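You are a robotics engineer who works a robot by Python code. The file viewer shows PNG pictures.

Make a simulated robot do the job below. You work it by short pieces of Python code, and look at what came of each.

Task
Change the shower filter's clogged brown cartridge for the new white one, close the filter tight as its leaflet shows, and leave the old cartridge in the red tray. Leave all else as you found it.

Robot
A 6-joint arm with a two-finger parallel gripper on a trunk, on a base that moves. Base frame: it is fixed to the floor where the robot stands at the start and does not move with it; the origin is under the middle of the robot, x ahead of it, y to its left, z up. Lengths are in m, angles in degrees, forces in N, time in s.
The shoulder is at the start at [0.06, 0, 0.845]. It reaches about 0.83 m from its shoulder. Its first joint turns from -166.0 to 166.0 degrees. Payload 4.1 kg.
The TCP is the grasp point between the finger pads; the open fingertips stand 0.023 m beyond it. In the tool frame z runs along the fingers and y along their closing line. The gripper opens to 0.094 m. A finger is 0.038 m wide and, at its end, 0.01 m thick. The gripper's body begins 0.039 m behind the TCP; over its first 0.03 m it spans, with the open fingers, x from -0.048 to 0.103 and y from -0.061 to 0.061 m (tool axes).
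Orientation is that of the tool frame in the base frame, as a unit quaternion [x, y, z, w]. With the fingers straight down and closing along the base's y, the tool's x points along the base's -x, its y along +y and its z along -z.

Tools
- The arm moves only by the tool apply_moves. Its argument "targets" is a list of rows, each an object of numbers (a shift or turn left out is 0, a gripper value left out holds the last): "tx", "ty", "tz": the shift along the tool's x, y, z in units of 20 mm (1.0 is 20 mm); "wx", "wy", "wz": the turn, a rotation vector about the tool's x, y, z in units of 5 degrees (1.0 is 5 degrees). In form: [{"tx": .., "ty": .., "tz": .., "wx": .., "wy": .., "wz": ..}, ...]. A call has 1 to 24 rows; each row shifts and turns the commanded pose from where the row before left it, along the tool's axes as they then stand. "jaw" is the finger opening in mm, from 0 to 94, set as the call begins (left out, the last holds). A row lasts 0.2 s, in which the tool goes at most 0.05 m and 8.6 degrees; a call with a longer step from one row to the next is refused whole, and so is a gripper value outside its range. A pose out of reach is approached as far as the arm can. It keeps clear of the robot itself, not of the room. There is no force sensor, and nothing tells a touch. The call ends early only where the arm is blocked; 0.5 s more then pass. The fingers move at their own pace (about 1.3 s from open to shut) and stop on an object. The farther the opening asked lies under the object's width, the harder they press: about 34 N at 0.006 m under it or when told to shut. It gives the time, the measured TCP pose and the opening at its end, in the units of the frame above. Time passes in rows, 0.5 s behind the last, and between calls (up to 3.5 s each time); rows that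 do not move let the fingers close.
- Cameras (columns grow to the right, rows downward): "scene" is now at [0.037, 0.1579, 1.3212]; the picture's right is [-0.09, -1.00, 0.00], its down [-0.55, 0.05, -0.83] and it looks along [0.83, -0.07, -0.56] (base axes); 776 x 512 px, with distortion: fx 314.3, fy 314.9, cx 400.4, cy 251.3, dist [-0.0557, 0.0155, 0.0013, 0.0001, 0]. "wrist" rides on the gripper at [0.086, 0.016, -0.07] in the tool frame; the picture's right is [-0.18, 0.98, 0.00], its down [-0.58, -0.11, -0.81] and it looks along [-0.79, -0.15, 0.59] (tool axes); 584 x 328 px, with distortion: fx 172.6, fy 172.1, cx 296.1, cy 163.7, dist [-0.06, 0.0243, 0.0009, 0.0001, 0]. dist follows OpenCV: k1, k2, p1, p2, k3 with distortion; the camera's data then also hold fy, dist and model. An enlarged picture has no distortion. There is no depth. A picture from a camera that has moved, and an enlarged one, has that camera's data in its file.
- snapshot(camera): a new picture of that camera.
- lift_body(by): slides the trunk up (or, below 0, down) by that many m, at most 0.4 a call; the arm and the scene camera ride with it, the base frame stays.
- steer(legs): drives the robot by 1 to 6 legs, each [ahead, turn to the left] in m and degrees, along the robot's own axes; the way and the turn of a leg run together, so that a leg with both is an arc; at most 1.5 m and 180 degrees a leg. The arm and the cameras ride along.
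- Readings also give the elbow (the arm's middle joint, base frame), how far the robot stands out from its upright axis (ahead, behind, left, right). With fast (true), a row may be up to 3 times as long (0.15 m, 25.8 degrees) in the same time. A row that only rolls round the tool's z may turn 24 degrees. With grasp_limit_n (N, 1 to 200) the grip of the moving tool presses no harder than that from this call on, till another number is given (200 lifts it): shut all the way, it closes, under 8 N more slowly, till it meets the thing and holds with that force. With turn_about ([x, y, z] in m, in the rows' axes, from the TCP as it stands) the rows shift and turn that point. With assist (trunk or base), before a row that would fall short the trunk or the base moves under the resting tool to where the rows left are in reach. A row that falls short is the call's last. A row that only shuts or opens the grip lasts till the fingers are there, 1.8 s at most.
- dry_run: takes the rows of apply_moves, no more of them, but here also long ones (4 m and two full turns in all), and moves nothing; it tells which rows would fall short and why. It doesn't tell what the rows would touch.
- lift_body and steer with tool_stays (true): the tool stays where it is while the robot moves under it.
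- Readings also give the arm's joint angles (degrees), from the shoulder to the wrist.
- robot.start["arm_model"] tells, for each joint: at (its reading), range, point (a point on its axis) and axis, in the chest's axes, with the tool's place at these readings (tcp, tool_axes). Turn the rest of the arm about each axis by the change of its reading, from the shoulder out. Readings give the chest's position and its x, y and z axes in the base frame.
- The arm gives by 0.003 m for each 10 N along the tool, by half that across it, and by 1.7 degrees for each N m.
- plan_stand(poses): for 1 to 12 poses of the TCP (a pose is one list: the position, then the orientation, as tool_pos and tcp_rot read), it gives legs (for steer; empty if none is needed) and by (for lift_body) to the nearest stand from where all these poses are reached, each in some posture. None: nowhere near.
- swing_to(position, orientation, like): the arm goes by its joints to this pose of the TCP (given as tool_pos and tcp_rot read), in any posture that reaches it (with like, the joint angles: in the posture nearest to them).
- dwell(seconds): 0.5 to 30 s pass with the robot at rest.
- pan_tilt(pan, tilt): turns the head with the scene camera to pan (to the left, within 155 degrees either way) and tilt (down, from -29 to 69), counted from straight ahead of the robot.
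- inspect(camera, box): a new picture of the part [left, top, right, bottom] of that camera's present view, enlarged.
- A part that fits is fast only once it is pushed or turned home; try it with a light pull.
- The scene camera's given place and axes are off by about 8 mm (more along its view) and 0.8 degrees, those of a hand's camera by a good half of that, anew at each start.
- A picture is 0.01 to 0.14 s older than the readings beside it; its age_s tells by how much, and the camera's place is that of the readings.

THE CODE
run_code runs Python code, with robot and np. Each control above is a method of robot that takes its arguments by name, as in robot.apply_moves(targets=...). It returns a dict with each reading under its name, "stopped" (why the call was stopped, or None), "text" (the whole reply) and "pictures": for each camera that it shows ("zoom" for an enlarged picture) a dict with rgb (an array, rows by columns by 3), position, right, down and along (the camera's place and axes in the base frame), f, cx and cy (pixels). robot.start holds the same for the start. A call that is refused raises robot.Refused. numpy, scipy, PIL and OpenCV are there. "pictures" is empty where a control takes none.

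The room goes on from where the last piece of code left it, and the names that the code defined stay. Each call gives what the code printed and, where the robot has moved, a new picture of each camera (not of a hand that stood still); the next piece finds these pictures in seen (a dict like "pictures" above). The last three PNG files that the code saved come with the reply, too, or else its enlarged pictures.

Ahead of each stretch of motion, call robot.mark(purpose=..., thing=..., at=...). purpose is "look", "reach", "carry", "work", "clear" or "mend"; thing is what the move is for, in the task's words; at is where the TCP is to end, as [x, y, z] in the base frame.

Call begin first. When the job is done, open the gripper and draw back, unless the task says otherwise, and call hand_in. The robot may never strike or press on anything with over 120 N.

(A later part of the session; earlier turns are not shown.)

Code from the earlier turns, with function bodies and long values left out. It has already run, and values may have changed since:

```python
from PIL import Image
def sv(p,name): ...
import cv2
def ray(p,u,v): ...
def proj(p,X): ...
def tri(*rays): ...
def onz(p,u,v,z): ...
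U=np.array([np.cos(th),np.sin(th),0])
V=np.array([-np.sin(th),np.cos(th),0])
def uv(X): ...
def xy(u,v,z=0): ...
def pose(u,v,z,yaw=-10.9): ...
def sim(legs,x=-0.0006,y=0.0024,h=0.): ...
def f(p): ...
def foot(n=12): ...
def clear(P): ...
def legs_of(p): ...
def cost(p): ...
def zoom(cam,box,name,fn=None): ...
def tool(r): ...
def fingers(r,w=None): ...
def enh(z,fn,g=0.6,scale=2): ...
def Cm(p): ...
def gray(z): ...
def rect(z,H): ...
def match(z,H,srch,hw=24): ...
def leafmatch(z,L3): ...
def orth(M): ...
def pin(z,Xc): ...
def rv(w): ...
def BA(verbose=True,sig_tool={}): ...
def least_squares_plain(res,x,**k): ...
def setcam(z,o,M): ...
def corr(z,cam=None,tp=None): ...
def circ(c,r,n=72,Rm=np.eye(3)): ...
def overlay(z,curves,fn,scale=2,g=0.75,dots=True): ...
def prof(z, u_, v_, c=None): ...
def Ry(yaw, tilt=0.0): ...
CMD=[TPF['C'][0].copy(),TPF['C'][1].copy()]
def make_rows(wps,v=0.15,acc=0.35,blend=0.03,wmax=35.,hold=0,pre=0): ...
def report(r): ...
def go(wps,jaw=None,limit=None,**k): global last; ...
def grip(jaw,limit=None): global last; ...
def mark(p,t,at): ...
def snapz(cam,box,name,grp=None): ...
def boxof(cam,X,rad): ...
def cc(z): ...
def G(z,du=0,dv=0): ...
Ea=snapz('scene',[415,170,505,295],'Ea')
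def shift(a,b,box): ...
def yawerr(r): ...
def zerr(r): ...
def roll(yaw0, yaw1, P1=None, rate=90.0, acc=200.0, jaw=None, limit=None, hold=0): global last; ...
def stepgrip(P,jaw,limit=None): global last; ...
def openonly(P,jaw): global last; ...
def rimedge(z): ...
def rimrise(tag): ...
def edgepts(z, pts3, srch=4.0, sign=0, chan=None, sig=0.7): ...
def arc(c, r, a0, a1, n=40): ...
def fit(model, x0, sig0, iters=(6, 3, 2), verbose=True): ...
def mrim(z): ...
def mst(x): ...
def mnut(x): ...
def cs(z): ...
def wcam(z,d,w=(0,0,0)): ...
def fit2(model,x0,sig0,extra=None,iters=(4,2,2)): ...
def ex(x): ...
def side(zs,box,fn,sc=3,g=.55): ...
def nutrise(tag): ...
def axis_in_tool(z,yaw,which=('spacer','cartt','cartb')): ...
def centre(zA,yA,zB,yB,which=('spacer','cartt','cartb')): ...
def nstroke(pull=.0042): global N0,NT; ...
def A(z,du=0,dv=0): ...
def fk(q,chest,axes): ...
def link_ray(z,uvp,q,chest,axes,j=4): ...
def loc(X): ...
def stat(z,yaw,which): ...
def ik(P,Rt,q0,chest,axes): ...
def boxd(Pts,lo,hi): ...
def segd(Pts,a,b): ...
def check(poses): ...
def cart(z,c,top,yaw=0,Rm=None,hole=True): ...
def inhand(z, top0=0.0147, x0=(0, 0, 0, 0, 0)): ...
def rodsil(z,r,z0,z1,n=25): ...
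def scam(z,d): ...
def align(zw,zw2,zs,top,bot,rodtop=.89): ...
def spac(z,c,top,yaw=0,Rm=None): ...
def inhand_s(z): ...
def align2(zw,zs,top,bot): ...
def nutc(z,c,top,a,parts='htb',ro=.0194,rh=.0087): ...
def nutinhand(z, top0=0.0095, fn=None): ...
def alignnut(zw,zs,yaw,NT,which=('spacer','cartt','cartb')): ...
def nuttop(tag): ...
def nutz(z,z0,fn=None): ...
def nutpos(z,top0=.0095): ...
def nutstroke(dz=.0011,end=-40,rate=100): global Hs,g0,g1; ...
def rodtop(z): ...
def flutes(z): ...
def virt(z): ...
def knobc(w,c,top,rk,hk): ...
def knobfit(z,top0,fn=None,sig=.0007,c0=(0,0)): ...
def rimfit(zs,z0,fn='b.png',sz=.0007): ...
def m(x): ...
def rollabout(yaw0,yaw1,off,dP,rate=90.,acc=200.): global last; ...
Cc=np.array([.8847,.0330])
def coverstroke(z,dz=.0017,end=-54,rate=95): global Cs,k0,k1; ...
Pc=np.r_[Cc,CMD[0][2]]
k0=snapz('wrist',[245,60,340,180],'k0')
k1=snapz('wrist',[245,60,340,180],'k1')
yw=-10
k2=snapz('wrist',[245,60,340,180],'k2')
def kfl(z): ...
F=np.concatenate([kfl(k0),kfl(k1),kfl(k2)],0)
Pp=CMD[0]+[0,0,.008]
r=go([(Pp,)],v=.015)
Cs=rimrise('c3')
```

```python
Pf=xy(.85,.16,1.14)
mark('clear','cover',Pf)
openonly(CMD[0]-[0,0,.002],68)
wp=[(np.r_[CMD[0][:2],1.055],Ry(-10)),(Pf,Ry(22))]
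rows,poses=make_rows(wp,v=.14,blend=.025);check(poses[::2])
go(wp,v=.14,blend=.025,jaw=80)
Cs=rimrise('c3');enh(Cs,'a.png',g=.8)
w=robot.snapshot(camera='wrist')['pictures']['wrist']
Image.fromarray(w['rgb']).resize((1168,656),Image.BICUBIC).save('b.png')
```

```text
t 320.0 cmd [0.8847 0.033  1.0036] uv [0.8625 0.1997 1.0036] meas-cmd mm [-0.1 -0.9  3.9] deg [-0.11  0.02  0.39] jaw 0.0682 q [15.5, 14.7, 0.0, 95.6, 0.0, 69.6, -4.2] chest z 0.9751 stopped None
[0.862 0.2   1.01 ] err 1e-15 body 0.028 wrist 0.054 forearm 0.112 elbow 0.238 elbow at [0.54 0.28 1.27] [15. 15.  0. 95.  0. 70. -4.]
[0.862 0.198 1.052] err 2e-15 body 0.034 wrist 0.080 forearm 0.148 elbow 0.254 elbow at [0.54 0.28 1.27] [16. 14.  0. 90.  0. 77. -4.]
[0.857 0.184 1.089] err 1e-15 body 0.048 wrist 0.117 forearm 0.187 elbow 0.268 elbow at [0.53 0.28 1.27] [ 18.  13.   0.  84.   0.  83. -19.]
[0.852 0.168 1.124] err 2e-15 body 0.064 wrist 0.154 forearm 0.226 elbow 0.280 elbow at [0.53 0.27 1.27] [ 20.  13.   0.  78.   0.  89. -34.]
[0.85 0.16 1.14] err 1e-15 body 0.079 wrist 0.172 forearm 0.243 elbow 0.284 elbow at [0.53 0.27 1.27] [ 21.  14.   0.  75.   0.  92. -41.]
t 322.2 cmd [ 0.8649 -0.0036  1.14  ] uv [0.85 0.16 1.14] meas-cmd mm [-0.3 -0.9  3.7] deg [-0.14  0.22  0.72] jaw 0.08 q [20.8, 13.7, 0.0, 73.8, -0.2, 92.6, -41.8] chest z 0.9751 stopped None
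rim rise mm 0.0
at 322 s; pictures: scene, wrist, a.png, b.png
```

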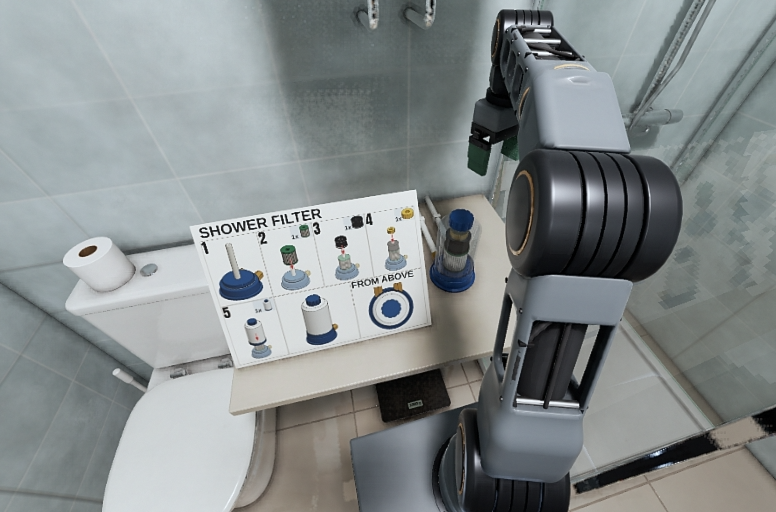

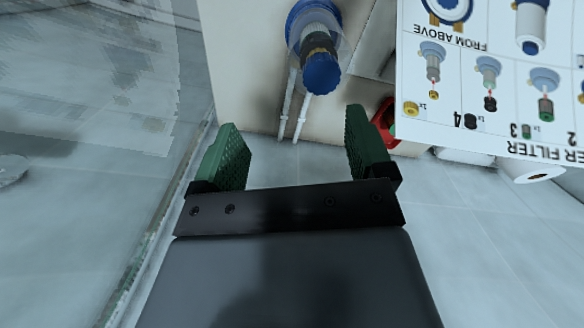

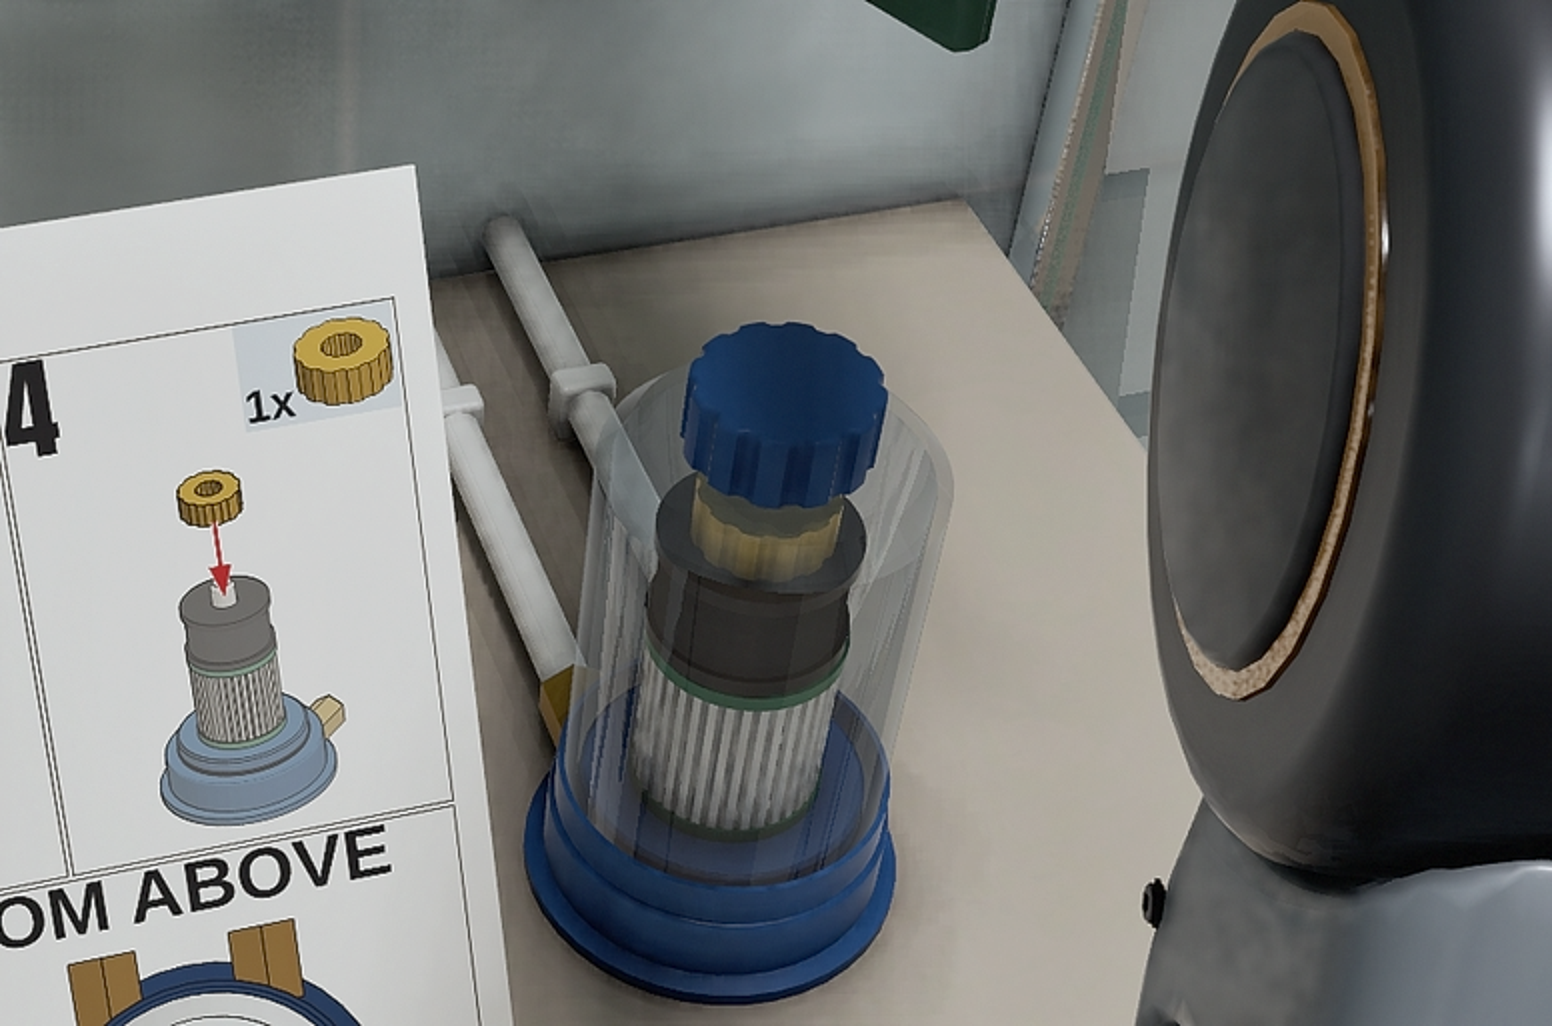

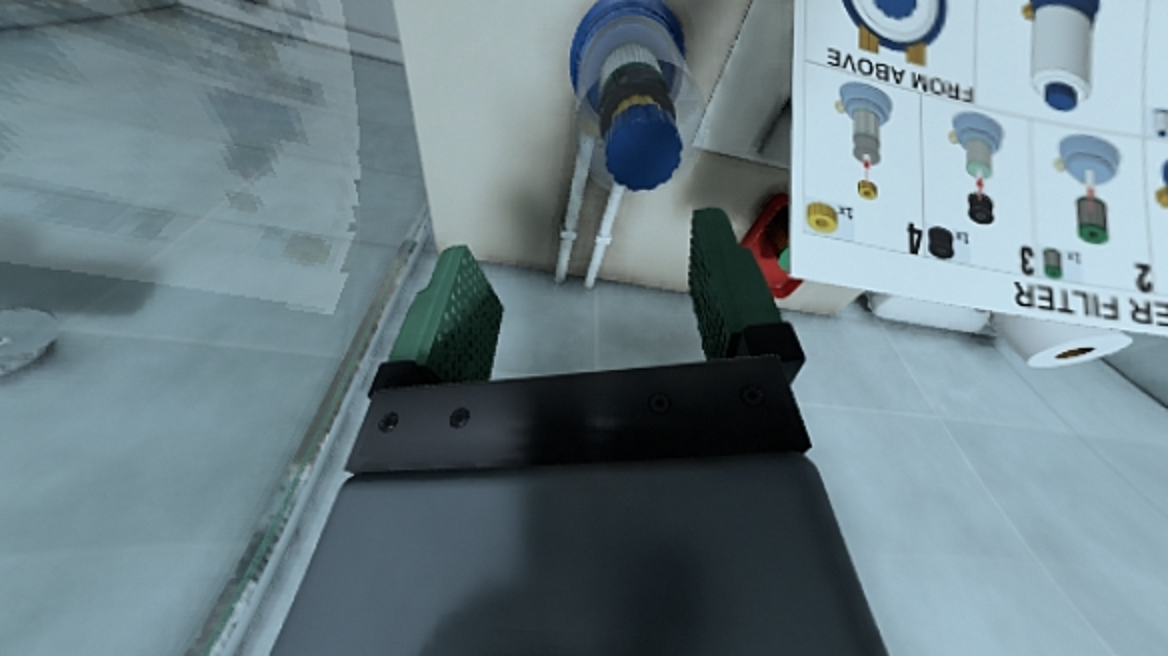

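```python
print('leaflet shift px',shift(Ea,Cs,(40,140,220,420)),'base shift',shift(Ea,Cs,(300,480,420,505)))
z=snapz('wrist',[350,80,430,160],'f1');enh(z,'a.png')
z=snapz('scene',[180,180,445,375],'f2');enh(z,'b.png',g=1)
```

```text
leaflet shift px [-0.93  0.17  0.97] base shift [-0.64  0.11  0.98]
at 322 s; pictures: a.png, b.png
```

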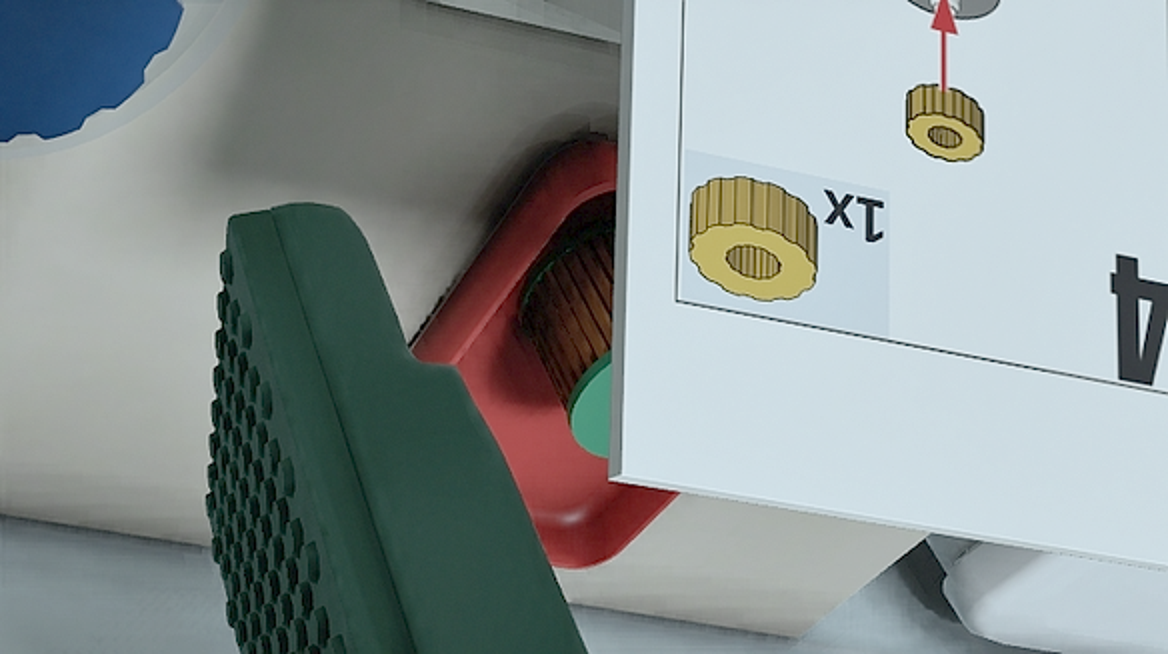

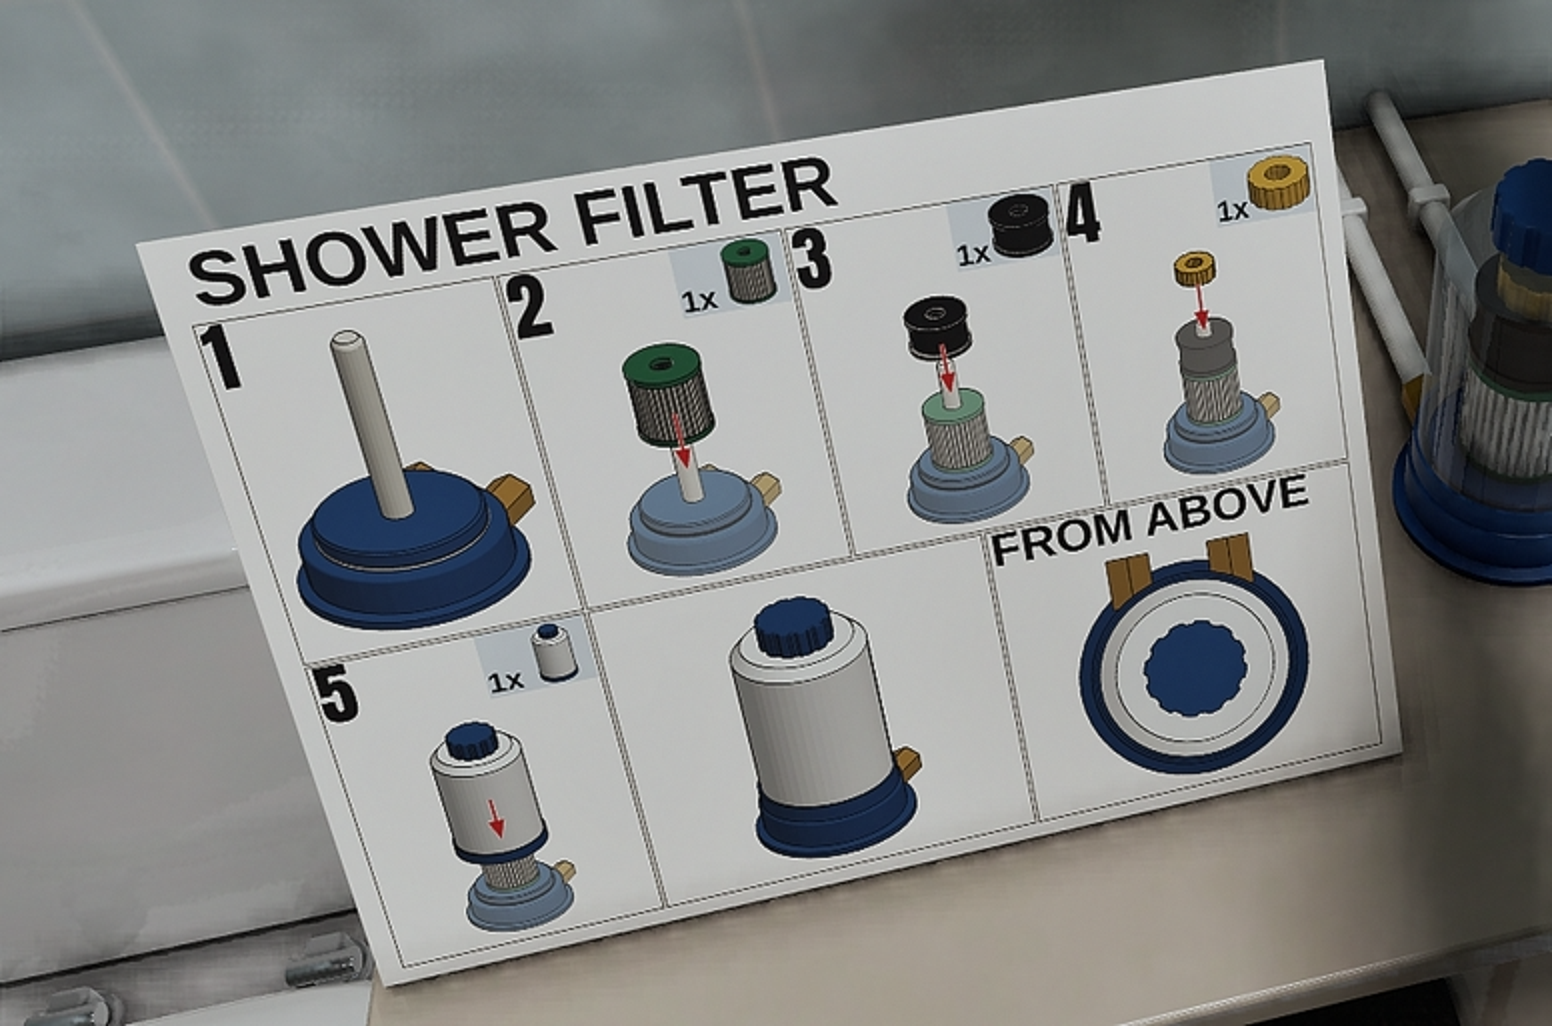

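Request:
hand_in()

```text
Handed in.
```

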